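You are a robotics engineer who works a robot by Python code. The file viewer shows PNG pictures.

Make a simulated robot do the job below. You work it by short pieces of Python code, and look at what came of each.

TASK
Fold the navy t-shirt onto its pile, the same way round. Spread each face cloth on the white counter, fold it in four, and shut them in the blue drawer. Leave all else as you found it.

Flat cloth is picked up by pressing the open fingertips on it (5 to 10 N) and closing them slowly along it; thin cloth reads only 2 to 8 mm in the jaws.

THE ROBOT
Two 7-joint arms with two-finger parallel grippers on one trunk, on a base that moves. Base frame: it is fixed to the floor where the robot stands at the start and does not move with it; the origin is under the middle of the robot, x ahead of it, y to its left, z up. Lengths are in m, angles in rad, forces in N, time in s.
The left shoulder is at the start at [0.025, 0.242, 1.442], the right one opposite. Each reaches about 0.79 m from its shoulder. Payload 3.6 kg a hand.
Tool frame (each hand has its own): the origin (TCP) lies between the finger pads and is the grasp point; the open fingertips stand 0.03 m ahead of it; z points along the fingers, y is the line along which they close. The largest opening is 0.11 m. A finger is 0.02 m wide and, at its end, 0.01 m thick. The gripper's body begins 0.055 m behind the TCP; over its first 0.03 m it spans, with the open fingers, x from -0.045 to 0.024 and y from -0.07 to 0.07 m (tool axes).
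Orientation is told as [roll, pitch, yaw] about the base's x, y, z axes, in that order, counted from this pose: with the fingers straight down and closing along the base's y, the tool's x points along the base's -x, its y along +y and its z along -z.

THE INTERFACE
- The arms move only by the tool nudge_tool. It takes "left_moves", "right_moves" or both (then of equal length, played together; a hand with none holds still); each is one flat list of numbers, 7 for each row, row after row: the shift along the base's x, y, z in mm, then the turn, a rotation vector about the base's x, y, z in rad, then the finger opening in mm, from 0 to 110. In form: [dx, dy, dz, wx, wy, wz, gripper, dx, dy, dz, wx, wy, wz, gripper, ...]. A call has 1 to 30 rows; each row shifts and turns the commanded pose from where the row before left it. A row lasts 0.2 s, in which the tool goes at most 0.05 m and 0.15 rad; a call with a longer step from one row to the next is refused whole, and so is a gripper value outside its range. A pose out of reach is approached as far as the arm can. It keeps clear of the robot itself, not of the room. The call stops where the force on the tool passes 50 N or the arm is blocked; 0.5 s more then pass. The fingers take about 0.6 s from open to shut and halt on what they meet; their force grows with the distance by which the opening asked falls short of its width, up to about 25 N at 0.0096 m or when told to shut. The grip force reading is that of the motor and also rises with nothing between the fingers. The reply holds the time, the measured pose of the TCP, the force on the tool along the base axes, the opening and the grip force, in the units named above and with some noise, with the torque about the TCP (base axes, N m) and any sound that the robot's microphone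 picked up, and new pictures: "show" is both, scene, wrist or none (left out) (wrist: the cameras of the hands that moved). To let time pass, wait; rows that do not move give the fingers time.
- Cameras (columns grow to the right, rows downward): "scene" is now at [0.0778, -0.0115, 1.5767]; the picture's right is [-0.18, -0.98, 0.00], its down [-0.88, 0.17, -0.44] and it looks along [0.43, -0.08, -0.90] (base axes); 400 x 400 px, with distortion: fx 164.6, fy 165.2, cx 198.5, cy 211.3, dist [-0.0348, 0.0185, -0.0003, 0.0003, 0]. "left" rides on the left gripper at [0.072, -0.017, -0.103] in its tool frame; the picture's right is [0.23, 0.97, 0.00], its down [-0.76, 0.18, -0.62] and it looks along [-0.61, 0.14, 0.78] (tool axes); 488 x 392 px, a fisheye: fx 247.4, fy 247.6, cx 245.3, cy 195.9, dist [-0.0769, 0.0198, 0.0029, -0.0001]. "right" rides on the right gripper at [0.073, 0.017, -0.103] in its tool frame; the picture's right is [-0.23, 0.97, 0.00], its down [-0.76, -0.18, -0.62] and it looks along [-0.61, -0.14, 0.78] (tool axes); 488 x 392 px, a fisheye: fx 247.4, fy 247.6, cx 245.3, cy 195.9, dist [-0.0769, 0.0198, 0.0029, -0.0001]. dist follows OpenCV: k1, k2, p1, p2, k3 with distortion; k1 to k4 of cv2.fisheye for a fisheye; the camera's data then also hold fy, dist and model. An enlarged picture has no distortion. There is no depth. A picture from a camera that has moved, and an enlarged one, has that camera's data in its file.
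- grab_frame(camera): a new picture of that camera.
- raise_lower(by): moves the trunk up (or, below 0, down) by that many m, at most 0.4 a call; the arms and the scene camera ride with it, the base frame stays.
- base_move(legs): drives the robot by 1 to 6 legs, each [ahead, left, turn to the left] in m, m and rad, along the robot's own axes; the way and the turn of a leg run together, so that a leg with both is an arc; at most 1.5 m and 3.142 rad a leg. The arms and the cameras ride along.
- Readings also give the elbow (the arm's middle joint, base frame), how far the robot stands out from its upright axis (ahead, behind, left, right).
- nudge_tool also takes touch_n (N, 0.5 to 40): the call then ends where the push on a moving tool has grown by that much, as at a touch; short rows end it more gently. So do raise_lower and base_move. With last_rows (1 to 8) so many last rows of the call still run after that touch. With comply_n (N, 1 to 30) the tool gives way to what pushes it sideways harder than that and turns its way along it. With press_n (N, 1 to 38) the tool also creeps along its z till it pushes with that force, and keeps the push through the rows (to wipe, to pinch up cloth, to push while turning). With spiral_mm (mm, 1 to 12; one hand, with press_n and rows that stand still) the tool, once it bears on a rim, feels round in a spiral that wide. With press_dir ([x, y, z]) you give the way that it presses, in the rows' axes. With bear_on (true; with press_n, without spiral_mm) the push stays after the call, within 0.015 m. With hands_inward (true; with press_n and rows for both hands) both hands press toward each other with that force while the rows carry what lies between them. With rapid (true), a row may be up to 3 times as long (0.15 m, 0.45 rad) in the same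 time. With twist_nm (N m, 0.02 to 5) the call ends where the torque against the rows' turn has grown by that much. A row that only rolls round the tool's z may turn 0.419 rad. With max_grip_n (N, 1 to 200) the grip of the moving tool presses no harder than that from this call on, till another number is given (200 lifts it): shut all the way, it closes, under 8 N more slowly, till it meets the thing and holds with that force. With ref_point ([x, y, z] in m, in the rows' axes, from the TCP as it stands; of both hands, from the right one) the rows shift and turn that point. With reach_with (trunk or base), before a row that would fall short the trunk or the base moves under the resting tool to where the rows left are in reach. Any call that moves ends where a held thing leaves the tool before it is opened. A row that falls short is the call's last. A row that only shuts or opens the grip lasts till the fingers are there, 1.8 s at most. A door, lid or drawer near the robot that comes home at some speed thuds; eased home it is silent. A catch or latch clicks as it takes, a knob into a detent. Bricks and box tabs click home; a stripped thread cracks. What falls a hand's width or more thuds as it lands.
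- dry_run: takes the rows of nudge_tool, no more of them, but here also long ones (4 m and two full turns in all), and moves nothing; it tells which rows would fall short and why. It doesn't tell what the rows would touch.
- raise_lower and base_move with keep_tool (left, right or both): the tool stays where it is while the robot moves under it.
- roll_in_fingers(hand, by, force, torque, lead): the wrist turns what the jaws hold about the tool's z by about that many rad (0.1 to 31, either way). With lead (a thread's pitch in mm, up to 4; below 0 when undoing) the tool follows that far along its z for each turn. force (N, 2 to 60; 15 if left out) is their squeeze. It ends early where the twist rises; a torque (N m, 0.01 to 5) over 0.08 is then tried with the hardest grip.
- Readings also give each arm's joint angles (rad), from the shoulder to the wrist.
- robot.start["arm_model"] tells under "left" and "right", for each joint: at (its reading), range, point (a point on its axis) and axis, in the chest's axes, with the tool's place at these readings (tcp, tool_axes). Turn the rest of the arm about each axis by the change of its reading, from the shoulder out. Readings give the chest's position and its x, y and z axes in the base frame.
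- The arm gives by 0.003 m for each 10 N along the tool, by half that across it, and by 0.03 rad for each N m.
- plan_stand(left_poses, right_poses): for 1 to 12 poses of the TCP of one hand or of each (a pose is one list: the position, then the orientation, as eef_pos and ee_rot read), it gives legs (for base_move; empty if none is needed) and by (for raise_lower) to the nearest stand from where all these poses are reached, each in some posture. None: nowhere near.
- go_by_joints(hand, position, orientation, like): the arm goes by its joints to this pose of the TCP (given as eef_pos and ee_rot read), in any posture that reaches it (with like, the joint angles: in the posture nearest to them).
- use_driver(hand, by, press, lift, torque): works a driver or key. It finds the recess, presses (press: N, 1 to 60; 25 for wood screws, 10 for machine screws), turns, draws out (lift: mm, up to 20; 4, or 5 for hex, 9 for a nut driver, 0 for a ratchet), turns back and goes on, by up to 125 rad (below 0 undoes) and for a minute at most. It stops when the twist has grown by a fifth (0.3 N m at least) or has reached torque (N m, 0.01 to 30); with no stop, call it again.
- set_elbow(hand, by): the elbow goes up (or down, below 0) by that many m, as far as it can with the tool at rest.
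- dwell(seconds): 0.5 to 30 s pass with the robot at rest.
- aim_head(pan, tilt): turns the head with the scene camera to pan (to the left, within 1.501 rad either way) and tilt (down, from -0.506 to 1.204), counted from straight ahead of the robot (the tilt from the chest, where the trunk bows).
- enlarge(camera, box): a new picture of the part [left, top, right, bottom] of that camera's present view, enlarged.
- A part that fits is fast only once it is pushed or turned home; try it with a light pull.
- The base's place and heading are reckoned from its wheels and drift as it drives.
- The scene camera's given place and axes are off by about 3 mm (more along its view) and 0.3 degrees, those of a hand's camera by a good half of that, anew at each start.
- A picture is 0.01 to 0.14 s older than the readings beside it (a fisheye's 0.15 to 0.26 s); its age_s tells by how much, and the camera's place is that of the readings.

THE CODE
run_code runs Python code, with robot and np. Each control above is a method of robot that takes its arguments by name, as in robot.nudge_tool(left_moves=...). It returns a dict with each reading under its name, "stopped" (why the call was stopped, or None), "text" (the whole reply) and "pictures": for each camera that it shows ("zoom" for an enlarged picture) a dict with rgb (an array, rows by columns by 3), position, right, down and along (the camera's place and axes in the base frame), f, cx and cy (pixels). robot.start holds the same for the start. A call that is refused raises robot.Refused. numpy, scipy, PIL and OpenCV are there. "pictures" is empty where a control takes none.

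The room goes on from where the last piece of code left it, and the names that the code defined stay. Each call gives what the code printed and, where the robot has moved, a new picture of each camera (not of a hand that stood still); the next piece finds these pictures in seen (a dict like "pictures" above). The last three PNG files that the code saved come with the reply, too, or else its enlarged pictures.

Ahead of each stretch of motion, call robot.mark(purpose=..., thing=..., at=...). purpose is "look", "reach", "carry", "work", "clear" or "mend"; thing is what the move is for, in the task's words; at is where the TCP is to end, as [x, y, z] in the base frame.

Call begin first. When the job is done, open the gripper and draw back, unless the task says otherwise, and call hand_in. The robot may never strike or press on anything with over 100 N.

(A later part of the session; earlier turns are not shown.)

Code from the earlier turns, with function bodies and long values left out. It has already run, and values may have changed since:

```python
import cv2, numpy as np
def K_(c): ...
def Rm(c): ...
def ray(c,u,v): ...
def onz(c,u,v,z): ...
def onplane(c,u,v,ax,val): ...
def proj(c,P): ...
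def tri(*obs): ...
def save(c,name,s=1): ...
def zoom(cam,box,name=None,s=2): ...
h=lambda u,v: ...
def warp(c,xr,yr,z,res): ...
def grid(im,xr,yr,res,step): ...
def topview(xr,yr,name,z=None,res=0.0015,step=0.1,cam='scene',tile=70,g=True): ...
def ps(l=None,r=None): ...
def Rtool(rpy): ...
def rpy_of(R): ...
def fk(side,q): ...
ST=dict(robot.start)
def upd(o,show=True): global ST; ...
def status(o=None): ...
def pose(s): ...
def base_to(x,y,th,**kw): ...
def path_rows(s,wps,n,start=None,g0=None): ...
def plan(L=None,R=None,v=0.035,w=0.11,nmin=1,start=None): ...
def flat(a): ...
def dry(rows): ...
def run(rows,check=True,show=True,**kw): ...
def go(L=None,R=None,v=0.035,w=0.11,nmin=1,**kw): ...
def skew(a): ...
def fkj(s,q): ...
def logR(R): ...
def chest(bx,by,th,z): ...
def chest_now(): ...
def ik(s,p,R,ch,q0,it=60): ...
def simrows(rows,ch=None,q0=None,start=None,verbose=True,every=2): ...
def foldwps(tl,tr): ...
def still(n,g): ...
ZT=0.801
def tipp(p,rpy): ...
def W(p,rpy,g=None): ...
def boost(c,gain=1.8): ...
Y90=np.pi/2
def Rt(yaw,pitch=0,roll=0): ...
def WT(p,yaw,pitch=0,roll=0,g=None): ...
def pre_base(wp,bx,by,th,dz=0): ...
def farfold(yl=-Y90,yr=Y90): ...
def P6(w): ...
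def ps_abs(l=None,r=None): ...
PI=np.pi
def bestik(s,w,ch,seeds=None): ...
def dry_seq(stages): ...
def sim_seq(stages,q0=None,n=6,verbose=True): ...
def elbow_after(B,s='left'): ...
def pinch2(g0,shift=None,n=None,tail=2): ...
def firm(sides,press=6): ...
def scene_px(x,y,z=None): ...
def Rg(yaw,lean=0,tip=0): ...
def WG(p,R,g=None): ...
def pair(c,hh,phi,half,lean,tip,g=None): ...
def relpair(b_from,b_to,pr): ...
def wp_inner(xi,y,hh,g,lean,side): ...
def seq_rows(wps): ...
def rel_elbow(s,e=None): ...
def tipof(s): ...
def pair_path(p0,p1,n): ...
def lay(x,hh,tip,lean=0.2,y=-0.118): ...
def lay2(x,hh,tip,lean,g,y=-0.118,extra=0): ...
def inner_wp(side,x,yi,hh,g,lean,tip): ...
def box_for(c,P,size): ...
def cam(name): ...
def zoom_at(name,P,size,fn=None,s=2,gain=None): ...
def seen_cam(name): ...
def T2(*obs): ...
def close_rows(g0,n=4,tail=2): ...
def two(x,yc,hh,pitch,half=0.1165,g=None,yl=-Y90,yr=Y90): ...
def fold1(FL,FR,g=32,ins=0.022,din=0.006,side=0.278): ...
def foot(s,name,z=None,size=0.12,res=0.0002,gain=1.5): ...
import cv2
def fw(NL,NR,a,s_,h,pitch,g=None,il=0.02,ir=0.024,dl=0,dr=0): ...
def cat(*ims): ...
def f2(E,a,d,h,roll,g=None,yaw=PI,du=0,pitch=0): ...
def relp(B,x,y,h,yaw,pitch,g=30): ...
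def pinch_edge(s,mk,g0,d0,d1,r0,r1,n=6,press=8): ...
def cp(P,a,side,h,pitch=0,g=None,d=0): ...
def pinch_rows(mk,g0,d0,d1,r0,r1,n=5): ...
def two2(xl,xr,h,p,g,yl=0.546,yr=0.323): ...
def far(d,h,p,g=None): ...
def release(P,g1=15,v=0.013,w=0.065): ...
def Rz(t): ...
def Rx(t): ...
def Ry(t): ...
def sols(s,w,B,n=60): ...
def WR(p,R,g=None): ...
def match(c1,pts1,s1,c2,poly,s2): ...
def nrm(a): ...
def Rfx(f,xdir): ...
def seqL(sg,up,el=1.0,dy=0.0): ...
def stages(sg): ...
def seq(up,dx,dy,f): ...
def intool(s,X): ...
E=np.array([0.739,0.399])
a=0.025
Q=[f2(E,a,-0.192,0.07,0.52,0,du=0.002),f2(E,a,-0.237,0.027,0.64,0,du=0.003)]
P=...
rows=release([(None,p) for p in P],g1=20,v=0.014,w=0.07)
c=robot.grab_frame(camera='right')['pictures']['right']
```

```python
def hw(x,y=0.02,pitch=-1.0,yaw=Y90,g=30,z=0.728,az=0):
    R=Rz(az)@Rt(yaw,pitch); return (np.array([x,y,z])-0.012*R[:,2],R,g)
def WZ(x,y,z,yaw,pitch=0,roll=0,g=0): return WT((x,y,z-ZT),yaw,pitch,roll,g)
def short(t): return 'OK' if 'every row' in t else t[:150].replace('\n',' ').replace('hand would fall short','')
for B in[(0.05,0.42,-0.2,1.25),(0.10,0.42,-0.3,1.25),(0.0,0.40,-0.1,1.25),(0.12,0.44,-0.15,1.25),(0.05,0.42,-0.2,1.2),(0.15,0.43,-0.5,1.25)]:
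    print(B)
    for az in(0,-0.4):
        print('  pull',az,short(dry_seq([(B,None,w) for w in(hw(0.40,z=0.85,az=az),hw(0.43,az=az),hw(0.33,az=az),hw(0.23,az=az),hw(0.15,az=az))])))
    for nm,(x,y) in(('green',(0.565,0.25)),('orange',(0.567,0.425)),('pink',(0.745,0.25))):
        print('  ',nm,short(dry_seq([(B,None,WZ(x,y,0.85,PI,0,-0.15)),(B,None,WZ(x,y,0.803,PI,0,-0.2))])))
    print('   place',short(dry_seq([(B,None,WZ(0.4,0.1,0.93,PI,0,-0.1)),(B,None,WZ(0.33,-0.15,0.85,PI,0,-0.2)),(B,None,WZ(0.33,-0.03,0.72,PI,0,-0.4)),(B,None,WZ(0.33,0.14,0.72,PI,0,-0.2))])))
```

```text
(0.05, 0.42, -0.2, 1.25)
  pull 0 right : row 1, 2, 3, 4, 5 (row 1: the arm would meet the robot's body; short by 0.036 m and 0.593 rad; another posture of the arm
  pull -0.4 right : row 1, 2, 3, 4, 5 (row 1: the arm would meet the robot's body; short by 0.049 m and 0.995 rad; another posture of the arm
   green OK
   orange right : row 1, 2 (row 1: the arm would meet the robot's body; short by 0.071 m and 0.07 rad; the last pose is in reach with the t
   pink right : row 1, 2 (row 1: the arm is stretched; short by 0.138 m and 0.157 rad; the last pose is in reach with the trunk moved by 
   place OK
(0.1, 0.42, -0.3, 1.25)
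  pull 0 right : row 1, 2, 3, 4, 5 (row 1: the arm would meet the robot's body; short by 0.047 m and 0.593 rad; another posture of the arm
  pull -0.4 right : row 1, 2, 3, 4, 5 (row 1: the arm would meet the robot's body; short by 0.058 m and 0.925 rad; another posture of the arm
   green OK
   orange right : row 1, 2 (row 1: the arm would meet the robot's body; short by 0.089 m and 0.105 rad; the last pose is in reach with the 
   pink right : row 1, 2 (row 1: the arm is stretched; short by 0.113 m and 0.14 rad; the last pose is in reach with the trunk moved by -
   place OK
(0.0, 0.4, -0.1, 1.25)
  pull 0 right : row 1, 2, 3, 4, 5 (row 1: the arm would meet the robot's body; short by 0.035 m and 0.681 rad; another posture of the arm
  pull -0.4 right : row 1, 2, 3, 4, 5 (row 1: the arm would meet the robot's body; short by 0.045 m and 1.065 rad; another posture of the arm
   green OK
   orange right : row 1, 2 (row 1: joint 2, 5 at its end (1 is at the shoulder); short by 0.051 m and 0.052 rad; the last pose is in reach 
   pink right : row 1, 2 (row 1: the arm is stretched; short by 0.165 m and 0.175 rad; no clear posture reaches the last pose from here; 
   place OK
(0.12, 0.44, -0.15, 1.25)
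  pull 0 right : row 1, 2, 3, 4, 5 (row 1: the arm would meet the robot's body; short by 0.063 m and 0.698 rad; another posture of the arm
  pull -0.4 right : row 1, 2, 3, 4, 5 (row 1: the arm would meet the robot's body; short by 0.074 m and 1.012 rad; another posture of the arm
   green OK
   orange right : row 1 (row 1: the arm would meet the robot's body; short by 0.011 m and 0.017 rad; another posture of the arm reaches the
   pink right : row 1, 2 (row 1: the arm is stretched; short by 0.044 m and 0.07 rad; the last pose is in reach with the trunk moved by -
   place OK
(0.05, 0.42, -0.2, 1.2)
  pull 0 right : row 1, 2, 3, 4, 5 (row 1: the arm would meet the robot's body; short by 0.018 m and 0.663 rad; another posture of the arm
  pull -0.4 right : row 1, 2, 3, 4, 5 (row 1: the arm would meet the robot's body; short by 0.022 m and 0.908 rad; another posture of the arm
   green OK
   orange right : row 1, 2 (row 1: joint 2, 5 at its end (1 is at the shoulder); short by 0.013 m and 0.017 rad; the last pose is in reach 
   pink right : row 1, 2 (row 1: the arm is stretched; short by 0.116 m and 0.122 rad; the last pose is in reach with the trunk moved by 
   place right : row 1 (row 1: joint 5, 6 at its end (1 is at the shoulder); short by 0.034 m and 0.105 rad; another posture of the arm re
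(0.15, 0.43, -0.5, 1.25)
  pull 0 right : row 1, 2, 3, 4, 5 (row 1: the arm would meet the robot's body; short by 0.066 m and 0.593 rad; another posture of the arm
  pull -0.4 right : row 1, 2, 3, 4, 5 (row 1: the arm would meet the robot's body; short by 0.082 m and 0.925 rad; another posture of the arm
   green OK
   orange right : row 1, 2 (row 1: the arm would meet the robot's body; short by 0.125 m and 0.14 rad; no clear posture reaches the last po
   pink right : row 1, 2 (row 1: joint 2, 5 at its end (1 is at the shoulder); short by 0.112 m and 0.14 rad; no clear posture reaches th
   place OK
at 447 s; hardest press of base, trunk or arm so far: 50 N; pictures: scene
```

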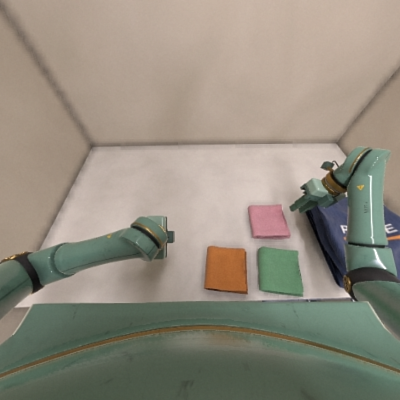

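```python
def hw(x,y=0.03,pitch=-0.4,roll=0,yaw=Y90,g=26,z=0.728):
    R=Ry(pitch)@Rx(roll)@Rt(yaw); return (np.array([x,y,z])-0.015*R[:,2],R,g)
for B in[(0.18,0.46,0.0,1.24),(0.17,0.45,-0.08,1.23),(0.18,0.46,0.0,1.28),(0.05,0.42,0.0,1.24),(0.0,0.35,0.0,1.24)]:
    print(B)
    for roll in(0,-0.3):
        print('  pull',roll,short(dry_seq([(B,None,w) for w in(hw(0.41,z=0.85,roll=roll),hw(0.43,roll=roll),hw(0.33,roll=roll),hw(0.23,roll=roll),hw(0.15,roll=roll),hw(0.15,z=0.83,roll=roll))])))
    if B[0]<0.1: continue
    for nm,(x,y) in(('green',(0.565,0.25)),('orange',(0.567,0.425)),('pink',(0.745,0.25))):
        print('  ',nm,short(dry_seq([(B,None,WZ(x,y,0.85,PI,0,-0.15)),(B,None,WZ(x,y,0.803,PI,0,-0.2))])))
    print('   place',short(dry_seq([(B,None,WZ(0.42,0.1,0.96,PI,-0.3,-0.1)),(B,None,WZ(0.33,-0.15,0.85,PI,0,-0.2)),(B,None,WZ(0.33,-0.03,0.72,PI,0,-0.4)),(B,None,WZ(0.33,0.14,0.72,PI,0,-0.2))])))
B=(0.18,0.46,0.0,1.24); _=sim_seq([(B,None,w) for w in(hw(0.41,z=0.85),hw(0.43),hw(0.33),hw(0.23),hw(0.15))])
```

```text
(0.18, 0.46, 0.0, 1.24)
  pull 0 right : row 1, 2, 3, 4, 5, 6 (row 1: the arm would meet the robot's body; short by 0.042 m and 0.262 rad; another posture of the 
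  pull -0.3 right : row 1, 2, 3, 4, 5, 6 (row 1: the arm would meet the robot's body; short by 0.078 m and 0.559 rad; another posture of the 
   green OK
   orange OK
   pink OK
   place right : row 1, 2, 3 (row 1: joint 4, 6 at its end (1 is at the shoulder); short by 0.063 m and 0.14 rad; another posture of the a
(0.17, 0.45, -0.08, 1.23)
  pull 0 right : row 1, 2, 3, 4, 5, 6 (row 1: the arm would meet the robot's body; short by 0.024 m and 0.192 rad; another posture of the 
  pull -0.3 right : row 1, 5, 6 (row 1: the arm would meet the robot's body; short by 0.056 m and 0.489 rad; another posture of the arm reach
   green OK
   orange OK
   pink OK
   place right : row 1, 2 (row 1: joint 4, 6 at its end (1 is at the shoulder); short by 0.048 m and 0.122 rad; another posture of the arm
(0.18, 0.46, 0.0, 1.28)
  pull 0 right : row 1, 2, 3, 4, 5, 6 (row 1: the arm would meet the robot's body; short by 0.061 m and 0.367 rad; another posture of the 
  pull -0.3 right : row 1, 2, 3, 4, 5, 6 (row 1: the arm would meet the robot's body; short by 0.097 m and 0.646 rad; another posture of the 
   green OK
   orange OK
   pink OK
   place right : row 1, 2, 3 (row 1: joint 4 at its end (1 is at the shoulder); short by 0.046 m and 0.087 rad; another posture of the arm
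(0.05, 0.42, 0.0, 1.24)
  pull 0 right : row 3, 4, 5, 6 (row 3: the arm would meet the robot's body; short by 0.097 m and 0.0 rad; another posture of the arm reac
  pull -0.3 right : row 1, 6 (row 1: the arm would meet the robot's body; short by 0.028 m and 0.419 rad; another posture of the arm reaches 
(0.0, 0.35, 0.0, 1.24)
  pull 0 right : row 3, 4, 5, 6 (row 3: the arm would meet the robot's body; short by 0.022 m and 0.0 rad; the last pose is in reach with 
  pull -0.3 right : row 1, 6 (row 1: the arm would meet the robot's body; short by 0.027 m and 0.559 rad; the last pose is in reach with the 
r 0 err 0.000 q [ 0.14 -0.32  1.22  2.34  2.45  2.45 -0.52] elb [0.26 0.29 0.93] rel elb [ 0.07 -0.17 -0.3 ] rel wr [ 0.13 -0.43 -0.19]
r 1 err 0.000 q [ 0.17 -0.37  1.26  1.93  2.8   1.79 -0.28] elb [0.26 0.31 0.94] rel elb [ 0.08 -0.15 -0.29] rel wr [ 0.17 -0.43 -0.31]
r 2 err 0.011 q [ 0.16 -0.37  1.59  1.97  2.83  1.99 -0.66] elb [0.25 0.3  0.94] rel elb [ 0.07 -0.16 -0.3 ] rel wr [ 0.07 -0.44 -0.32]
r 3 err 0.011 q [ 0.23 -0.34  1.99  1.96  2.76  2.19 -1.13] elb [0.26 0.3  0.94] rel elb [ 0.08 -0.16 -0.3 ] rel wr [-0.03 -0.43 -0.33]
r 4 err 0.000 q [ 0.09 -0.28  2.1   1.85  2.83  2.27 -1.28] elb [0.22 0.28 0.93] rel elb [ 0.03 -0.18 -0.31] rel wr [-0.11 -0.43 -0.34]
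at 447 s; hardest press of base, trunk or arm so far: 50 N; pictures: scene
```

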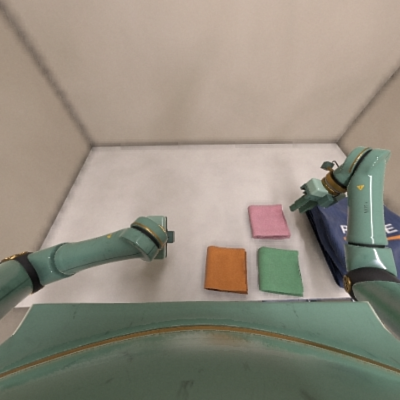

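```python
for B in[(-0.12,0.33,0.0,1.233),(-0.12,0.28,0.0,1.233),(-0.14,0.33,-0.15,1.233),(-0.14,0.25,0.0,1.233)]:
  for pit in(-0.35,-0.5):
    ws=[hw(0.40,z=0.85,pitch=pit),hw(0.43,pitch=pit),hw(0.33,pitch=pit),hw(0.23,pitch=pit),hw(0.15,pitch=pit),hw(0.14,z=0.83,pitch=pit)]
    print(B,pit,short(dry_seq([(B,None,w) for w in ws])))
B=(-0.12,0.28,0.0,1.233); _=sim_seq([(B,None,w) for w in ws])
```

```text
(-0.12, 0.33, 0.0, 1.233) -0.35 right : row 5 (row 5: the arm would meet the robot's body; short by 0.01 m and 0.0 rad; another posture of the arm reaches the la
(-0.12, 0.33, 0.0, 1.233) -0.5 right : row 1, 4, 5, 6 (row 1: the arm would meet the robot's body; short by 0.022 m and 0.332 rad; another posture of the arm re
(-0.12, 0.28, 0.0, 1.233) -0.35 OK
(-0.12, 0.28, 0.0, 1.233) -0.5 right : row 1 (row 1: the arm would meet the robot's body; short by 0.041 m and 0.489 rad; another posture of the arm reaches the
(-0.14, 0.33, -0.15, 1.233) -0.35 OK
(-0.14, 0.33, -0.15, 1.233) -0.5 right : row 1, 5, 6 (row 1: the arm would meet the robot's body; short by 0.032 m and 0.227 rad; another posture of the arm reach
(-0.14, 0.25, 0.0, 1.233) -0.35 OK
(-0.14, 0.25, 0.0, 1.233) -0.5 right : row 1 (row 1: the arm would meet the robot's body; short by 0.055 m and 0.524 rad; another posture of the arm reaches the
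r 0 err 0.000 q [ 0.39 -0.37  0.37  1.81  2.34  1.77  0.6 ] elb [0.04 0.14 0.96] rel elb [ 0.16 -0.14 -0.26] rel wr [ 0.4  -0.25 -0.16]
r 1 err 0.000 q [ 0.45 -0.32  0.5   1.32  2.58  1.22  0.8 ] elb [0.06 0.12 0.96] rel elb [ 0.17 -0.16 -0.26] rel wr [ 0.45 -0.25 -0.28]
r 2 err 0.000 q [ 0.11 -0.37  0.41  1.71  2.65  1.32  0.72] elb [-0.03  0.14  0.94] rel elb [ 0.08 -0.14 -0.29] rel wr [ 0.35 -0.25 -0.29]
r 3 err 0.000 q [-0.22 -0.37  0.32  1.99  2.78  1.29  0.73] elb [-0.13  0.14  0.94] rel elb [-0.02 -0.14 -0.29] rel wr [ 0.25 -0.25 -0.3 ]
r 4 err 0.000 q [-0.55  0.15 -0.07  2.13  2.83  1.13  1.43] elb [-0.23 -0.01  0.97] rel elb [-0.12 -0.29 -0.28] rel wr [ 0.17 -0.25 -0.31]
r 5 err 0.005 q [-0.6   0.2  -0.05  2.48  2.73  1.5   1.33] elb [-0.24 -0.02  0.98] rel elb [-0.13 -0.3  -0.27] rel wr [ 0.15 -0.25 -0.21]
at 447 s; hardest press of base, trunk or arm so far: 50 N; pictures: scene
```

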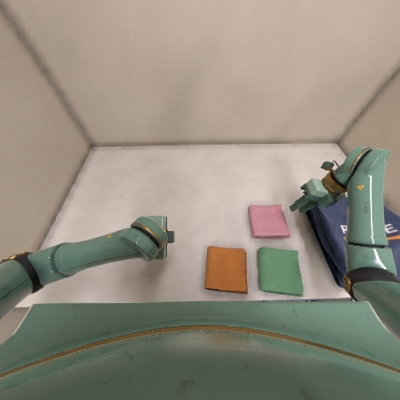

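```python
robot.mark(purpose='look',thing='floor behind the robot, before backing from the blue drawer',at=[float(x) for x in pose('right')[0]])
o=robot.aim_head(pan=-1.5,tilt=0.75); upd(o,False)
c=o['pictures']['scene']; im=np.ascontiguousarray(cv2.resize(np.asarray(c['rgb']),None,fx=2,fy=2))
for x in(0.2,0,-0.2,-0.4,-0.6,-0.8):
    for y in(-0.3,0.0):
        uv=proj(c,np.array([[x,y,0.0]]))[0]*2
        if np.isfinite(uv).all() and 0<uv[0]<800 and 0<uv[1]<800: cv2.circle(im,(int(uv[0]),int(uv[1])),3,(255,0,0),-1); cv2.putText(im,f'{x},{y}',(int(uv[0])+4,int(uv[1])),0,0.4,(255,255,0),1)
save(im,'a.png',1)
```

```text
at 449 s; hardest press of base, trunk or arm so far: 50 N; pictures: scene, a.png
```

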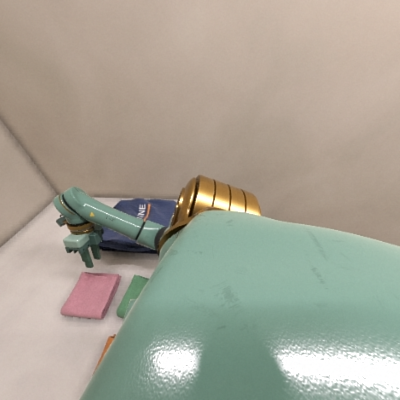

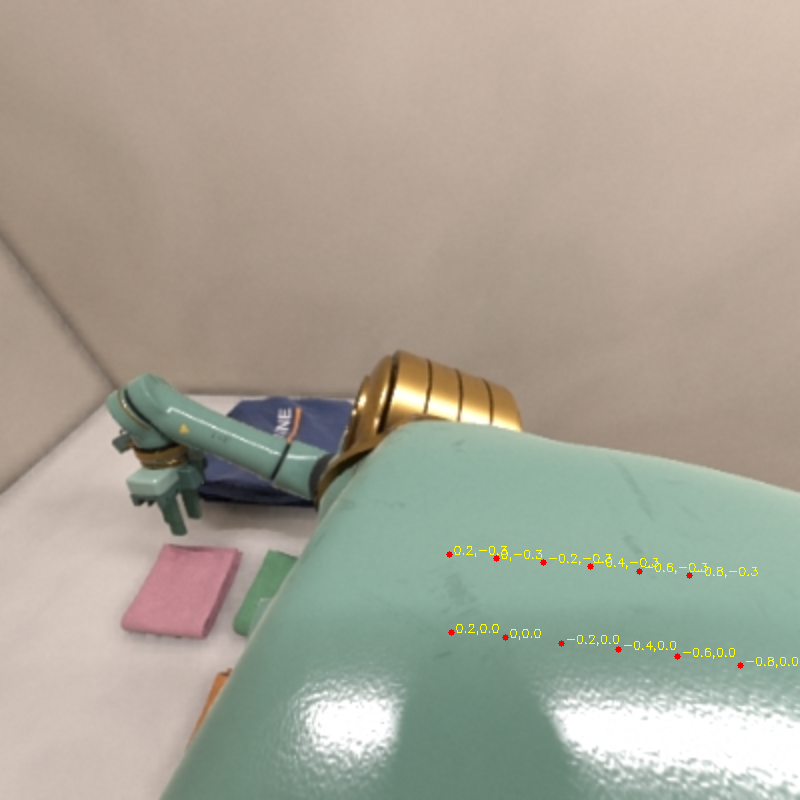

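```python
upd(robot.aim_head(pan=-0.25,tilt=0.95),False)
robot.mark(purpose='reach',thing='blue drawer, handle',at=[0.425,0.03,0.742])
o=upd(robot.base_move(legs=[[-0.16,0.0,0.0],[-0.265,-0.165,-0.026]]))
c=robot.grab_frame(camera='scene')['pictures']['scene']; save(c,'b.png',2)
zs=zoom_at('scene',[0.44,0.0,0.73],110,'a.png')
c=robot.grab_frame(camera='right')['pictures']['right']; save(boost(c,1.2),'r.png',1.64)
```

```text
L [0.2124 0.3991 0.8957] [ 0.45  0.   -1.54] F [-0.2, -0.4, 0.5] w 0.0221 g 0.0 elb [0.07 0.67 1.  ] q [ 0.65  0.57 -1.22  2.33  1.1  -2.28  0.6 ]
R [ 0.3201 -0.0627  0.9141] [-0.3   0.   -3.13] F [-0.2, -0.3, -0.8] w 0.0297 g 0.0 elb [ 0.06 -0.1   0.98] q [ 0.44  0.46  0.11  1.71  2.64  2.86 -1.18]
base [-0.1322, 0.2793, 0.014] chest [-0.0898, 0.2817, 1.2327] [ 0.994  0.019 -0.11 ] t 454.8
  > hardest press of base, trunk or arm so far: 50 N
  > stops so far: 2
at 455 s; hardest press of base, trunk or arm so far: 50 N; pictures: scene, right, left, b.png, a.png, r.png
```

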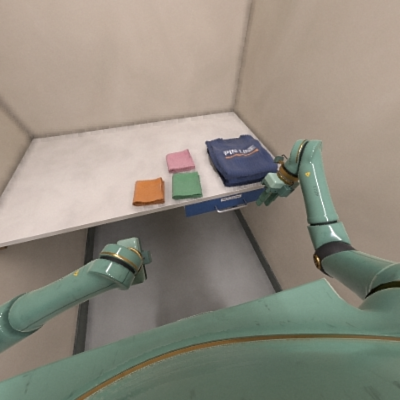

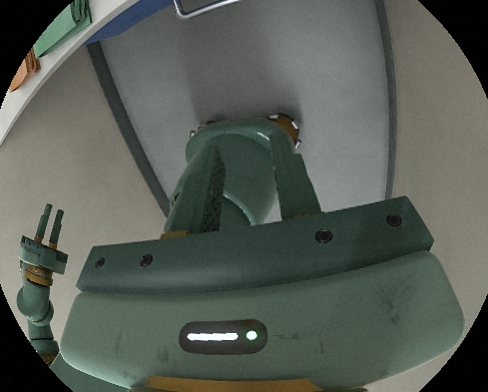

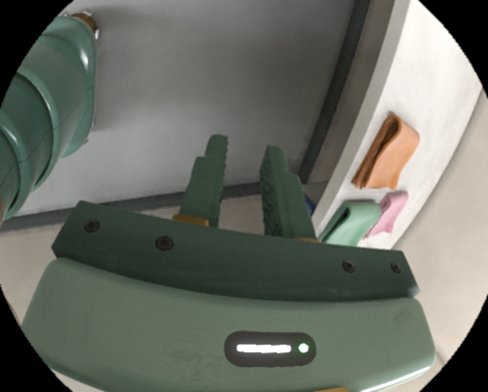

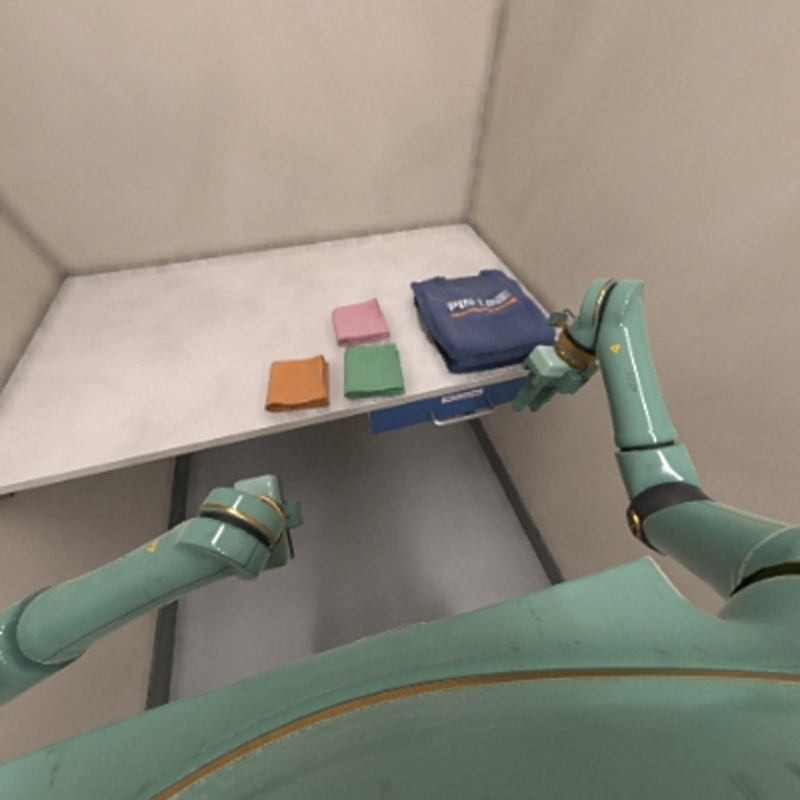

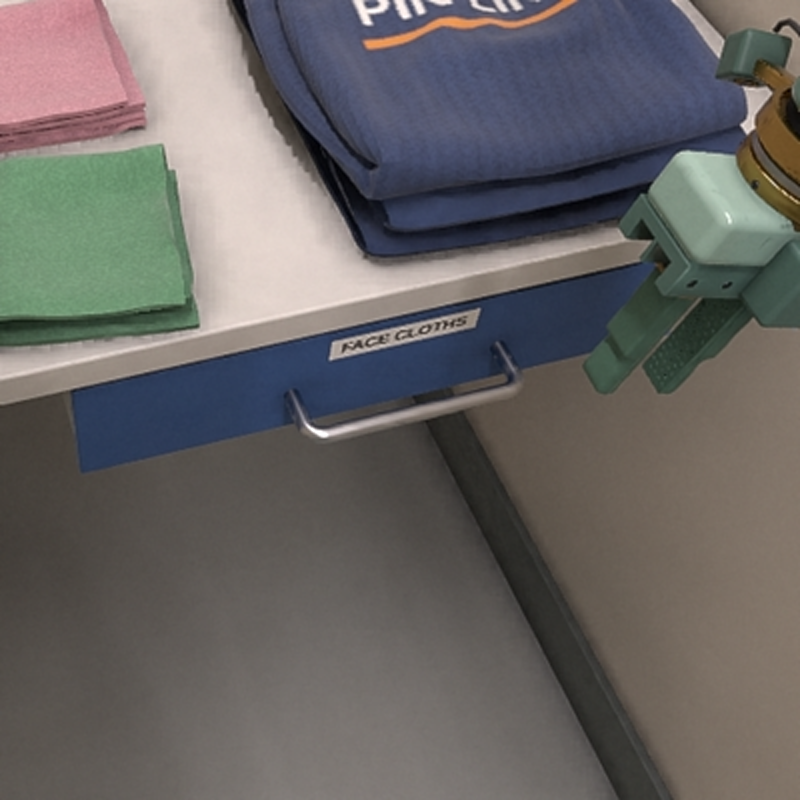

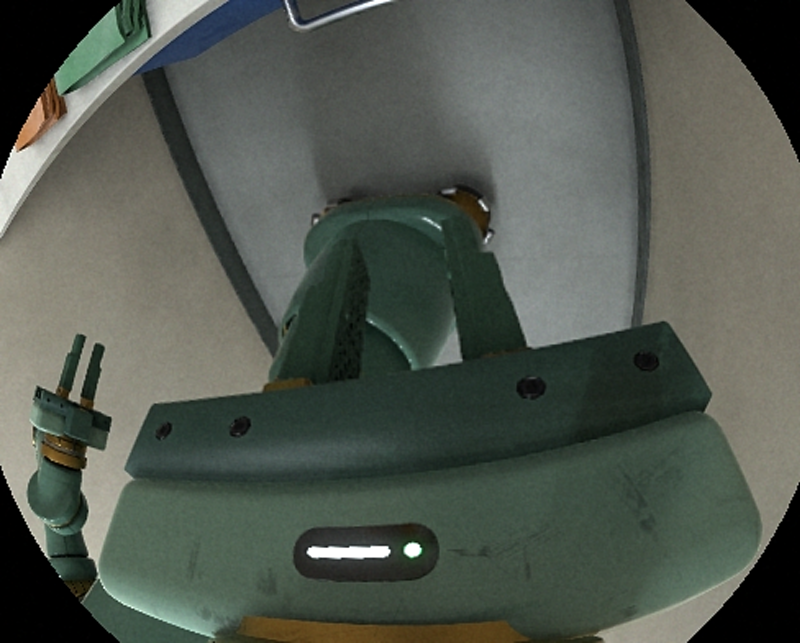

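```python
cr=robot.grab_frame(camera='right')['pictures']['right']
zr=zoom('right',[70,0,270,100]); save(boost(zr,1.3),'r.png',1.64)
print('bend',T2((zs,312,433,2),(cr,297,25,1.64)))
print('drawer bottom-left',T2((zs,81,471,2),(cr,157,68,1.64)))
for z in(0.728,):
    for uv in[(312,433),(325,436),(420,412),(508,390),(516,380),(292,397),(497,346)]:
        print(uv,np.round(onz(zs,(uv[0]+.5)/2-.5,(uv[1]+.5)/2-.5,z),4))
for nm,uv,z in(('edge',(100,367),0.801),('edge',(600,231),0.801),('top-left front',(73,391),0.775)):
    print(nm,np.round(onz(zs,(uv[0]+.5)/2-.5,(uv[1]+.5)/2-.5,z),4))
```

```text
bend (array([0.4449, 0.0623, 0.7112]), [0.0008, 0.0008])
drawer bottom-left (array([0.4632, 0.2262, 0.7136]), [0.0135, 0.0135])
(312, 433) [0.4329 0.0671 0.728 ]
(325, 436) [0.4286 0.0594 0.728 ]
(420, 412) [ 0.4331 -0.0098  0.728 ]
(508, 390) [ 0.4373 -0.0756  0.728 ]
(516, 380) [ 0.4442 -0.0844  0.728 ]
(292, 397) [0.4652 0.0716 0.728 ]
(497, 346) [ 0.4759 -0.0832  0.728 ]
edge [0.4627 0.2031 0.801 ]
edge [ 0.5021 -0.1512  0.801 ]
top-left front [0.4681 0.2209 0.775 ]
at 455 s; hardest press of base, trunk or arm so far: 50 N; pictures: r.png
```

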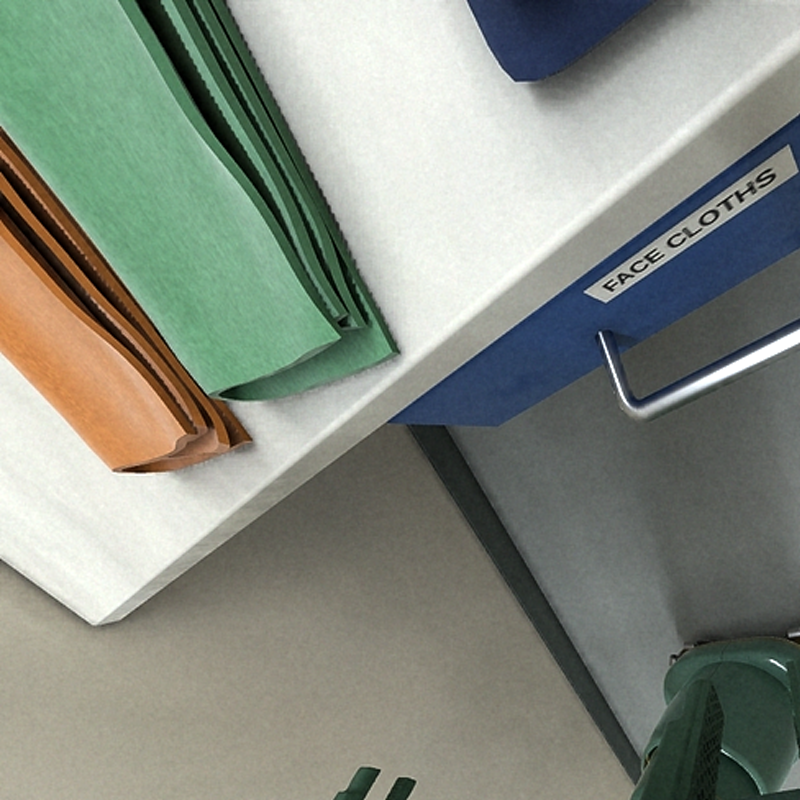

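```python
print('bend',T2((zs,312,433,2),(zr,633,411,1.64)))
print('post root',T2((zs,291,394,2),(zr,603,335,1.64)))
print('drawer bottom-left',T2((zs,81,471,2),(zr,498,426,1.64)))
print('label bl',T2((zs,329,360,2),(zr,606,303,1.64)),'label tl',T2((zs,332,341,2),(zr,584,292,1.64)),'label tr',T2((zs,481,308,2),(zr,791,145,1.64)))
print('green corner',T2((zs,199,326,2),(zr,399,351,1.64)))
match(zs,[(350,430),(380,422),(410,415)],2,zr,[(645,411),(720,376),(799,337)],1.64)
match(zs,[(200,345),(300,317),(400,290),(500,262)],2,zr,[(330,415),(480,300),(640,177),(799,55)],1.64)
```

```text
bend (array([0.4434, 0.0616, 0.7107]), [0.0009, 0.0009])
post root (array([0.4796, 0.0661, 0.7105]), [0.0007, 0.0007])
drawer bottom-left (array([0.4734, 0.2199, 0.6713]), [0.0022, 0.0022])
label bl (array([0.4807, 0.041 , 0.7401]), [0.0008, 0.0008]) label tl (array([0.4812, 0.0407, 0.7593]), [0.0011, 0.0011]) label tr (array([ 0.4852, -0.0675,  0.7617]), [0.0006, 0.0006])
green corner (array([0.4812, 0.1344, 0.799 ]), [0.0014, 0.0014])
(350, 430) 0.0001 [0.4412 0.0354 0.7103]
(380, 422) 0.0001 [0.4418 0.0136 0.7121]
(410, 415) 0.0005 [ 0.4437 -0.0098  0.71  ]
(200, 345) 0.0005 [0.4904 0.1312 0.7698]
(300, 317) 0.0001 [0.4828 0.0664 0.7904]
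(400, 290) 0.0005 [0.477  0.0026 0.8073]
(500, 262) 0.0004 [ 0.4726 -0.061   0.8226]
at 455 s; hardest press of base, trunk or arm so far: 50 N; pictures: none, as the robot has not moved
```

```python
AD=0.035; uD=np.array([np.cos(AD),np.sin(AD),0]); vD=np.array([-np.sin(AD),np.cos(AD),0])
BAR=np.array([0.4427,0.0,0.711])
def hb(pull=0,back=0,pitch=-0.6,g=28,roll=0,dy=0):
    R=Rz(AD)@Ry(pitch)@Rx(roll)@Rt(Y90); return (BAR-pull*uD+dy*vD-(0.017+back)*R[:,2],R,g)
Bn=(*ST['robot x, y, heading'],ST['chest position'][2])
mid=WZ(0.36,0.03,0.83,2.3,-0.2,-0.05,28)
for ws in([hb(back=0.05)],[mid,hb(back=0.05)]):
    rows=plan(None,ws,v=0.035,w=0.12); print(len(rows['right']),short(dry(rows))); res=simrows(rows,every=4)
    print(short(dry_seq([(Bn,None,w) for w in ws+[hb(),hb(0.1),hb(0.2),hb(0.28)]])))
    _=sim_seq([(Bn,None,w) for w in [hb(),hb(0.1),hb(0.2),hb(0.28)]],q0={'right':res['right']['q']})
```

```text
14 right : row 12, 14 (row 12: the arm would meet the robot's body; short by 0.014 m and 0.122 rad; another posture of the arm reach
r 0 [ 0.32 -0.06  0.91] err 0.000 q [ 0.44  0.42  0.15  1.7   2.65  2.81 -1.1 ] elb [ 0.05 -0.09  0.97]
r 4 [ 0.35 -0.04  0.86] err 0.000 q [ 0.45 -0.    0.49  1.7   2.45  2.45 -0.79] elb [0.06 0.03 0.95]
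r 8 [ 0.38 -0.02  0.82] err 0.000 q [ 0.54 -0.34  0.81  1.66  2.48  1.88 -0.36] elb [0.08 0.13 0.97]
r 12 [ 0.4  -0.    0.77] err 0.000 q [ 0.44 -0.37  0.69  1.53  2.68  1.32  0.41] elb [0.05 0.14 0.96]
r 13 [ 0.4  -0.    0.77] err 0.000 q [ 0.43 -0.37  0.67  1.5   2.68  1.25  0.51] elb [0.05 0.14 0.96]
right : row 1, 3, 4, 5 (row 1: the arm would meet the robot's body; short by 0.067 m and 0.559 rad; another posture of the arm re
r 0 err 0.000 q [ 0.54 -0.3   0.72  1.19  2.74  1.02  0.6 ] elb [0.07 0.11 0.96] rel elb [ 0.19 -0.17 -0.25] rel wr [ 0.45 -0.29 -0.3 ]
r 1 err 0.003 q [ 0.21 -0.37  0.61  1.6   2.83  1.17  0.52] elb [-0.02  0.14  0.94] rel elb [ 0.11 -0.14 -0.28] rel wr [ 0.35 -0.29 -0.31]
r 2 err 0.023 q [-0.11 -0.37  0.46  1.89  2.83  1.24  0.62] elb [-0.11  0.14  0.94] rel elb [ 0.01 -0.14 -0.3 ] rel wr [ 0.27 -0.28 -0.31]
r 3 err 0.032 q [-0.42  0.73 -0.41  2.01  2.78  0.88  2.22] elb [-0.17 -0.16  1.01] rel elb [-0.06 -0.44 -0.23] rel wr [ 0.17 -0.3  -0.33]
15 OK
r 0 [ 0.32 -0.05  0.91] err 0.000 q [ 0.44  0.43  0.11  1.74  2.63  2.83 -1.07] elb [ 0.05 -0.09  0.97]
r 4 [0.34 0.01 0.89] err 0.000 q [ 0.4   0.07  0.11  1.85  2.22  2.63 -0.61] elb [0.05 0.02 0.94]
r 8 [0.36 0.03 0.85] err 0.000 q [ 0.39 -0.23  0.25  1.76  2.17  2.12 -0.05] elb [0.04 0.11 0.94]
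r 12 [0.39 0.01 0.79] err 0.000 q [ 0.39 -0.36  0.54  1.61  2.54  1.49  0.41] elb [0.04 0.14 0.95]
r 14 [ 0.4  -0.    0.77] err 0.000 q [ 0.42 -0.36  0.65  1.5   2.69  1.25  0.54] elb [0.05 0.13 0.95]
right : row 2, 4, 5, 6 (row 2: the arm would meet the robot's body; short by 0.065 m and 0.471 rad; another posture of the arm re
r 0 err 0.000 q [ 0.53 -0.29  0.7   1.19  2.75  1.02  0.62] elb [0.07 0.11 0.96] rel elb [ 0.19 -0.17 -0.25] rel wr [ 0.45 -0.29 -0.3 ]
r 1 err 0.003 q [ 0.21 -0.37  0.61  1.6   2.83  1.17  0.52] elb [-0.02  0.14  0.94] rel elb [ 0.11 -0.14 -0.28] rel wr [ 0.35 -0.29 -0.31]
r 2 err 0.023 q [-0.11 -0.37  0.46  1.89  2.83  1.24  0.62] elb [-0.11  0.14  0.94] rel elb [ 0.01 -0.14 -0.3 ] rel wr [ 0.27 -0.28 -0.31]
r 3 err 0.032 q [-0.42  0.73 -0.41  2.01  2.78  0.88  2.22] elb [-0.17 -0.16  1.01] rel elb [-0.06 -0.44 -0.23] rel wr [ 0.17 -0.3  -0.33]
at 455 s; hardest press of base, trunk or arm so far: 50 N; pictures: scene
```

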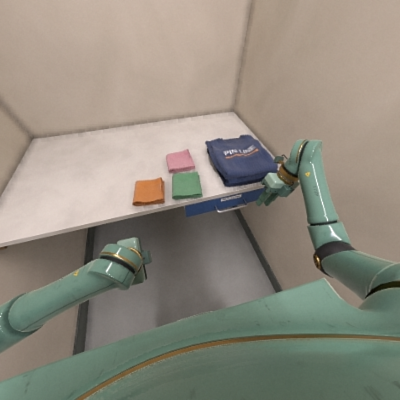

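```python
S=sols('right',hb(back=0.06),Bn,80)
for q,e in sorted(S,key=lambda t:(np.sign(t[0][5]),t[1][1]))[::max(1,len(S)//14)]: print('  ',np.round(q,2),np.round(e,2))
cand=[q for q,e in S if q[5]<0 and -0.12<e[1]<0.0 and e[2]<1.02]
q1=cand[0]; print(np.round(q1,2))
res=sim_seq([(Bn,None,w) for w in [hb(),hb(0.1),hb(0.2),hb(0.28),hb(0.28,0.06)]],q0={'right':q1})
Bs=(0.17,0.46,-0.03,1.233)
st=[(Bs,None,WZ(0.5,0.25,0.9,0.7,-0.2,-0.1)),(Bs,None,WZ(0.565,0.25,0.803,0,0,-0.2)),(Bs,None,WZ(0.5,0.15,0.95,0,-0.3,-0.1)),(Bs,None,WZ(0.35,-0.15,0.86,0,0,-0.2)),(Bs,None,WZ(0.35,-0.03,0.71,0,0,-0.4)),(Bs,None,WZ(0.35,0.14,0.71,0,0,-0.2)),(Bs,None,WZ(0.567,0.425,0.803,0,0,-0.2)),(Bs,None,WZ(0.745,0.25,0.803,0,0,-0.2))]
_=sim_seq(st,q0=res)
```

```text
[ 1.07  0.83 -1.68  1.53  0.64 -0.83 -0.05] [ 0.12 -0.17  1.09]
   [ 1.14  0.82 -1.79  1.53  0.62 -0.8   0.02] [ 0.13 -0.17  1.11]
   [ 0.65  0.77 -1.05  1.53  0.67 -0.98 -0.42] [ 0.07 -0.16  1.03]
   [ 0.44  0.63 -0.67  1.53  0.66 -1.09 -0.66] [ 0.04 -0.13  0.99]
   [ 1.57  0.6  -2.53  1.53  0.41 -0.63  0.68] [ 0.19 -0.12  1.18]
   [ 1.57  0.6  -2.54  1.53  0.41 -0.63  0.69] [ 0.19 -0.12  1.18]
   [ 0.36  0.54 -0.51  1.53  0.64 -1.14 -0.79] [ 0.02 -0.11  0.97]
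   [ 0.26  0.27 -0.15  1.53  0.56 -1.24 -1.1 ] [ 0.   -0.04  0.94]
   [ 0.27 -0.01  0.17  1.53  0.44 -1.29 -1.42] [0.01 0.04 0.93]
   [ 1.57 -0.35  2.54  1.53 -0.21 -0.81  2.74] [0.22 0.13 1.18]
   [ 1.56 -0.37  2.51  1.53 -0.21 -0.82  2.78] [0.22 0.14 1.17]
   [ 1.56 -0.37  2.5   1.53 -0.21 -0.82  2.79] [0.22 0.14 1.17]
   [ 1.56 -0.37  2.5   1.53 -0.21 -0.82  2.79] [0.22 0.14 1.17]
   [ 0.28 -0.07  0.23  1.53  2.83  1.3   0.93] [0.01 0.05 0.93]
   [ 0.28 -0.07  0.23  1.53  2.83  1.3   0.93] [0.01 0.05 0.93]
   [ 0.28 -0.08  0.25  1.54  2.82  1.3   0.91] [0.01 0.06 0.93]
   [ 0.29 -0.11  0.28  1.53  2.81  1.3   0.87] [0.01 0.07 0.93]
   [ 0.32 -0.2   0.39  1.53  2.76  1.3   0.76] [0.02 0.09 0.93]
   [ 0.35 -0.27  0.49  1.53  2.73  1.3   0.67] [0.03 0.11 0.94]
   [ 0.42 -0.36  0.63  1.53  2.67  1.29  0.54] [0.04 0.14 0.95]
[ 0.25  0.16 -0.02  1.53  0.51 -1.27 -1.23]
r 0 err 0.000 q [ 0.39  0.16 -0.08  1.19  0.45 -1.   -1.32] elb [ 0.04 -0.01  0.94] rel elb [ 0.16 -0.29 -0.27] rel wr [ 0.45 -0.29 -0.3 ]
r 1 err 0.000 q [ 0.05  0.18 -0.03  1.6   0.46 -1.09 -1.26] elb [-0.06 -0.02  0.92] rel elb [ 0.06 -0.3  -0.31] rel wr [ 0.35 -0.29 -0.31]
r 2 err 0.000 q [-0.27  0.2   0.01  1.87  0.44 -1.03 -1.26] elb [-0.16 -0.02  0.94] rel elb [-0.04 -0.3  -0.3 ] rel wr [ 0.25 -0.29 -0.33]
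r 3 err 0.000 q [-0.53  0.21  0.03  2.01  0.39 -0.89 -1.28] elb [-0.23 -0.03  0.97] rel elb [-0.11 -0.31 -0.28] rel wr [ 0.17 -0.3  -0.33]
r 4 err 0.000 q [-0.69  0.21  0.08  2.24  0.43 -0.98 -1.25] elb [-0.27 -0.03  1.  ] rel elb [-0.15 -0.31 -0.25] rel wr [ 0.13 -0.3  -0.29]
r 0 err 0.005 q [ 0.02 -0.37 -0.09  2.41  0.72 -2.83  0.22] elb [0.23 0.33 0.94] rel elb [ 0.06 -0.13 -0.29] rel wr [ 0.26 -0.18 -0.09]
r 1 err 0.000 q [ 0.23 -0.32 -0.01  1.83  0.4  -2.46  0.77] elb [0.29 0.31 0.94] rel elb [ 0.11 -0.14 -0.28] rel wr [ 0.38 -0.15 -0.17]
r 2 err 0.030 q [ 0.23 -0.37  0.33  2.48  0.82 -2.83  0.55] elb [0.29 0.32 0.94] rel elb [ 0.11 -0.14 -0.28] rel wr [ 0.26 -0.27 -0.07]
r 3 err 0.026 q [ 0.34  0.15  1.24  1.97  0.82 -2.6  -0.34] elb [0.3  0.14 0.94] rel elb [ 0.13 -0.31 -0.28] rel wr [ 0.18 -0.56 -0.14]
r 4 err 0.000 q [-0.21 -0.2   0.74  1.97  0.25 -1.59 -0.28] elb [0.15 0.26 0.93] rel elb [-0.02 -0.2  -0.31] rel wr [ 0.19 -0.4  -0.3 ]
r 5 err 0.000 q [-0.42 -0.37  0.36  2.16  0.24 -1.74  0.03] elb [0.1  0.32 0.96] rel elb [-0.07 -0.14 -0.28] rel wr [ 0.18 -0.27 -0.29]
r 6 err 0.000 q [ 0.34 -0.37 -0.47  1.5   0.62 -2.57  1.42] elb [0.32 0.34 0.96] rel elb [ 0.14 -0.12 -0.26] rel wr [ 0.38  0.02 -0.17]
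r 7 err 0.000 q [ 0.92 -0.01 -0.39  0.85  0.77 -2.05  0.94] elb [0.46 0.22 1.03] rel elb [ 0.28 -0.23 -0.17] rel wr [ 0.56 -0.15 -0.15]
at 455 s; hardest press of base, trunk or arm so far: 50 N; pictures: none, as the robot has not moved
```

```python
wpre=hb(back=0.075)
cp_,cR=chest_now(); qt,e,pts=ik('right',wpre[0],wpre[1],(cp_,cR),q1,200); print(np.round(qt,2),e)
q0=np.array(ST['right_joint angles'])
for t in np.linspace(0,1,11):
    p,R,pts,_=fkj('right',q0+(qt-q0)*t); p=cR@p+cp_; R=cR@R
    ext=np.array([p+R@np.array(k) for k in[(0,0,0.03),(0.095,0.02,-0.1),(0,0.07,-0.055),(0,-0.07,-0.055)]])
    a0,a1=pose('right')[0],wpre[0]; s_=np.clip((p-a0)@(a1-a0)/np.sum((a1-a0)**2),0,1)
    print(round(t,1),np.round(p,3),'off line %.2f'%np.linalg.norm(p-a0-s_*(a1-a0)),'tip',np.round(ext[0],2),'cam',np.round(ext[1],2),'body',np.round(ext[2],2),np.round(ext[3],2))
```

```text
[ 0.21  0.16  0.    1.63  0.54 -1.33 -1.21] 2.4525902619513334e-06
0.0 [ 0.319 -0.063  0.914] off line 0.00 tip [ 0.32 -0.05  0.89] cam [ 0.41 -0.11  1.  ] body [ 0.32 -0.15  0.95] [ 0.32 -0.01  0.99]
0.1 [ 0.343 -0.144  0.893] off line 0.09 tip [ 0.35 -0.15  0.86] cam [ 0.43 -0.13  1.  ] body [ 0.35 -0.2   0.96] [ 0.33 -0.07  0.93]
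0.2 [ 0.366 -0.213  0.918] off line 0.16 tip [ 0.37 -0.23  0.89] cam [ 0.43 -0.14  1.01] body [ 0.37 -0.23  1.  ] [ 0.34 -0.13  0.91]
0.3 [ 0.39  -0.247  0.972] off line 0.21 tip [ 0.4  -0.27  0.96] cam [ 0.44 -0.12  1.02] body [ 0.39 -0.22  1.06] [ 0.35 -0.18  0.93]
0.4 [ 0.418 -0.236  1.033] off line 0.23 tip [ 0.43 -0.26  1.03] cam [ 0.44 -0.1   1.01] body [ 0.41 -0.17  1.09] [ 0.36 -0.21  0.97]
0.5 [ 0.448 -0.183  1.072] off line 0.24 tip [ 0.47 -0.2   1.08] cam [ 0.44 -0.07  0.99] body [ 0.43 -0.1   1.1 ] [ 0.38 -0.2   1.01]
0.6 [ 0.474 -0.107  1.071] off line 0.22 tip [ 0.5  -0.12  1.08] cam [ 0.43 -0.05  0.95] body [ 0.44 -0.02  1.06] [ 0.41 -0.16  1.04]
0.7 [ 0.486 -0.032  1.025] off line 0.20 tip [ 0.52 -0.03  1.03] cam [ 0.41 -0.05  0.91] body [0.43 0.03 0.99] [ 0.43 -0.1   1.04]
0.8 [0.478 0.017 0.946] off line 0.16 tip [0.51 0.02 0.94] cam [ 0.38 -0.06  0.87] body [0.41 0.05 0.91] [ 0.44 -0.05  1.  ]
0.9 [0.446 0.027 0.857] off line 0.09 tip [0.47 0.03 0.84] cam [ 0.35 -0.08  0.86] body [0.36 0.04 0.83] [ 0.44 -0.01  0.94]
1.0 [ 0.391 -0.002  0.787] off line 0.00 tip [ 0.41 -0.    0.76] cam [ 0.32 -0.1   0.86] body [ 0.3  -0.    0.79] [ 0.42 -0.    0.87]
at 455 s; hardest press of base, trunk or arm so far: 50 N; pictures: none, as the robot has not moved
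```

```python
def jpath(s,q0,qt,verbose=True):
    cp_,cR=chest_now(); P_=[]; 
    a0=cR@fkj(s,q0)[0]+cp_; a1=cR@fkj(s,qt)[0]+cp_; dev=0; E_=[]
    for t in np.linspace(0,1,11):
        p,R,pts,_=fkj(s,q0+(qt-q0)*t); p=cR@p+cp_; R=cR@R
        ext=np.array([p+R@np.array(k) for k in[(0,0,0.03),(0.095,0.02,-0.1),(0,0.07,-0.055),(0,-0.07,-0.055)]]); E_.append(ext)
        s_=np.clip((p-a0)@(a1-a0)/np.sum((a1-a0)**2),0,1); d=np.linalg.norm(p-a0-s_*(a1-a0)); dev=max(dev,d)
        if verbose: print(round(t,1),np.round(p,3),'%.2f'%d)
    E_=np.concatenate(E_); return round(dev,3),np.round(E_.min(0),2),np.round(E_.max(0),2)
for p,pit,az in(((0.40,-0.02,0.90),-1.1,0),((0.42,-0.03,0.93),-1.3,0),((0.38,-0.05,0.88),-1.1,-0.1),((0.40,-0.06,0.93),-1.3,-0.2)):
    R=Rz(az)@Rt(Y90,pit); qt,e,pts=ik('right',np.array(p),R,(cp_,cR),q1,200); print(p,pit,np.round(qt,2),jpath('right',q0,qt,False))
```

```text
(0.4, -0.02, 0.9) -1.1 [ 0.06  0.21  0.06  1.93  0.41 -0.91 -1.27] (np.float64(0.245), array([ 0.3 , -0.27,  0.86]), array([0.47, 0.03, 1.14]))
(0.42, -0.03, 0.93) -1.3 [ 0.07  0.23  0.07  1.89  0.35 -0.65 -1.35] (np.float64(0.245), array([ 0.32, -0.28,  0.87]), array([0.47, 0.  , 1.14]))
(0.38, -0.05, 0.88) -1.1 [-0.02  0.2   0.11  1.93  0.31 -0.84 -1.22] (np.float64(0.239), array([ 0.27, -0.28,  0.84]), array([0.45, 0.01, 1.12]))
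(0.4, -0.06, 0.93) -1.3 [ 0.03  0.12  0.14  1.95  0.09 -0.69 -1.17] (np.float64(0.237), array([ 0.28, -0.28,  0.87]), array([0.45, 0.  , 1.15]))
at 455 s; hardest press of base, trunk or arm so far: 50 N; pictures: none, as the robot has not moved
```

```python
for p,pit,az in(((0.39,0.0,0.89),-1.1,-0.2),((0.39,0.02,0.88),-1.0,-0.15),((0.40,0.0,0.90),-1.25,-0.25),((0.385,0.03,0.86),-0.9,-0.1)):
    w1=(np.array(p),Rz(az)@Rt(Y90,pit),28)
    rows=plan(None,[w1],v=0.035,w=0.13); res=simrows(rows,verbose=False); qa=res['right']['q']
    qt,e,pts=ik('right',wpre[0],wpre[1],(cp_,cR),q1,200)
    print(p,pit,len(rows['right']),short(dry(rows)),np.round(qa,2),jpath('right',qa,qt,False))
```

```text
(0.39, 0.0, 0.89) -1.1 15 right : row 9, 10, 11, 12, 13, 14, 15 (row 9: the arm would meet the robot's body; short by 0.007 m and 0.14 rad; another posture [ 0.04  0.19 -0.11  1.95  2.59  0.99  1.83] (np.float64(0.13), array([ 0.27, -0.1 ,  0.76]), array([0.46, 0.13, 1.08]))
(0.39, 0.02, 0.88) -1.0 15 right : row 9, 10, 11, 12, 13, 14, 15 (row 9: the arm would meet the robot's body; short by 0.004 m and 0.052 rad; another postur [ 0.13 -0.37  0.31  1.94  2.79  1.    0.98] (np.float64(0.149), array([ 0.28, -0.1 ,  0.76]), array([0.48, 0.13, 1.08]))
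(0.4, 0.0, 0.9) -1.25 16 right : row 8, 9, 10, 11, 12, 13, 14, 15, 16 (row 8: the arm would meet the robot's body; short by 0.007 m and 0.14 rad; another  [ 0.04  0.15 -0.11  1.9   2.41  0.81  2.04] (np.float64(0.114), array([ 0.28, -0.1 ,  0.76]), array([0.46, 0.14, 1.07]))
(0.385, 0.03, 0.86) -0.9 14 right : row 9, 10, 11, 12, 13, 14 (row 9: the arm would meet the robot's body; short by 0.01 m and 0.14 rad; another posture of t [ 0.14 -0.37  0.31  1.91  2.76  1.11  0.91] (np.float64(0.167), array([ 0.29, -0.1 ,  0.76]), array([0.48, 0.13, 1.07]))
at 455 s; hardest press of base, trunk or arm so far: 50 N; pictures: scene
```

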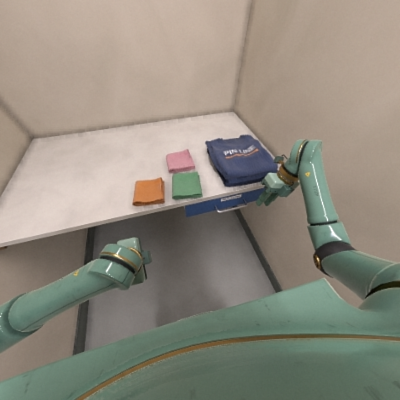

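```python
qt,e,pts=ik('right',wpre[0],wpre[1],(cp_,cR),q1,200)
for qm in[(0.2,0.25,0.05,1.7,2.3,0.6,-1.2),(0.15,0.2,0.0,1.75,1.9,0.45,-1.2),(0.15,0.15,0.0,1.75,1.5,0.45,-1.2),(0.1,0.15,0.0,1.8,1.6,0.7,-1.2)]:
    qm=np.array(qm); p,R,_,_=fkj('right',qm); print(qm,np.round(cR@p+cp_,3),np.round((cR@R)[:,2],2),jpath('right',q0,qm,False),jpath('right',qm,qt,False))
```

```text
[ 0.2   0.25  0.05  1.7   2.3   0.6  -1.2 ] [ 0.452 -0.119  0.953] [ 0.91 -0.4  -0.09] (np.float64(0.095), array([ 0.32, -0.2 ,  0.85]), array([0.48, 0.01, 1.02])) (np.float64(0.133), array([ 0.3 , -0.13,  0.76]), array([0.5 , 0.09, 1.03]))
[ 0.15  0.2   0.    1.75  1.9   0.45 -1.2 ] [ 0.443 -0.071  0.981] [ 0.94 -0.32  0.11] (np.float64(0.127), array([ 0.32, -0.21,  0.85]), array([0.47, 0.04, 1.03])) (np.float64(0.11), array([ 0.3 , -0.1 ,  0.76]), array([0.49, 0.1 , 1.02]))
[ 0.15  0.15  0.    1.75  1.5   0.45 -1.2 ] [ 0.437 -0.06   1.003] [ 0.91 -0.33  0.24] (np.float64(0.143), array([ 0.32, -0.22,  0.85]), array([0.46, 0.02, 1.04])) (np.float64(0.099), array([ 0.3 , -0.1 ,  0.76]), array([0.49, 0.09, 1.02]))
[ 0.1   0.15  0.    1.8   1.6   0.7  -1.2 ] [ 0.408 -0.094  0.983] [ 0.84 -0.52  0.15] (np.float64(0.122), array([ 0.31, -0.21,  0.85]), array([0.43, 0.02, 1.03])) (np.float64(0.122), array([ 0.3 , -0.11,  0.76]), array([0.48, 0.09, 1.02]))
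at 455 s; hardest press of base, trunk or arm so far: 50 N; pictures: none, as the robot has not moved
```

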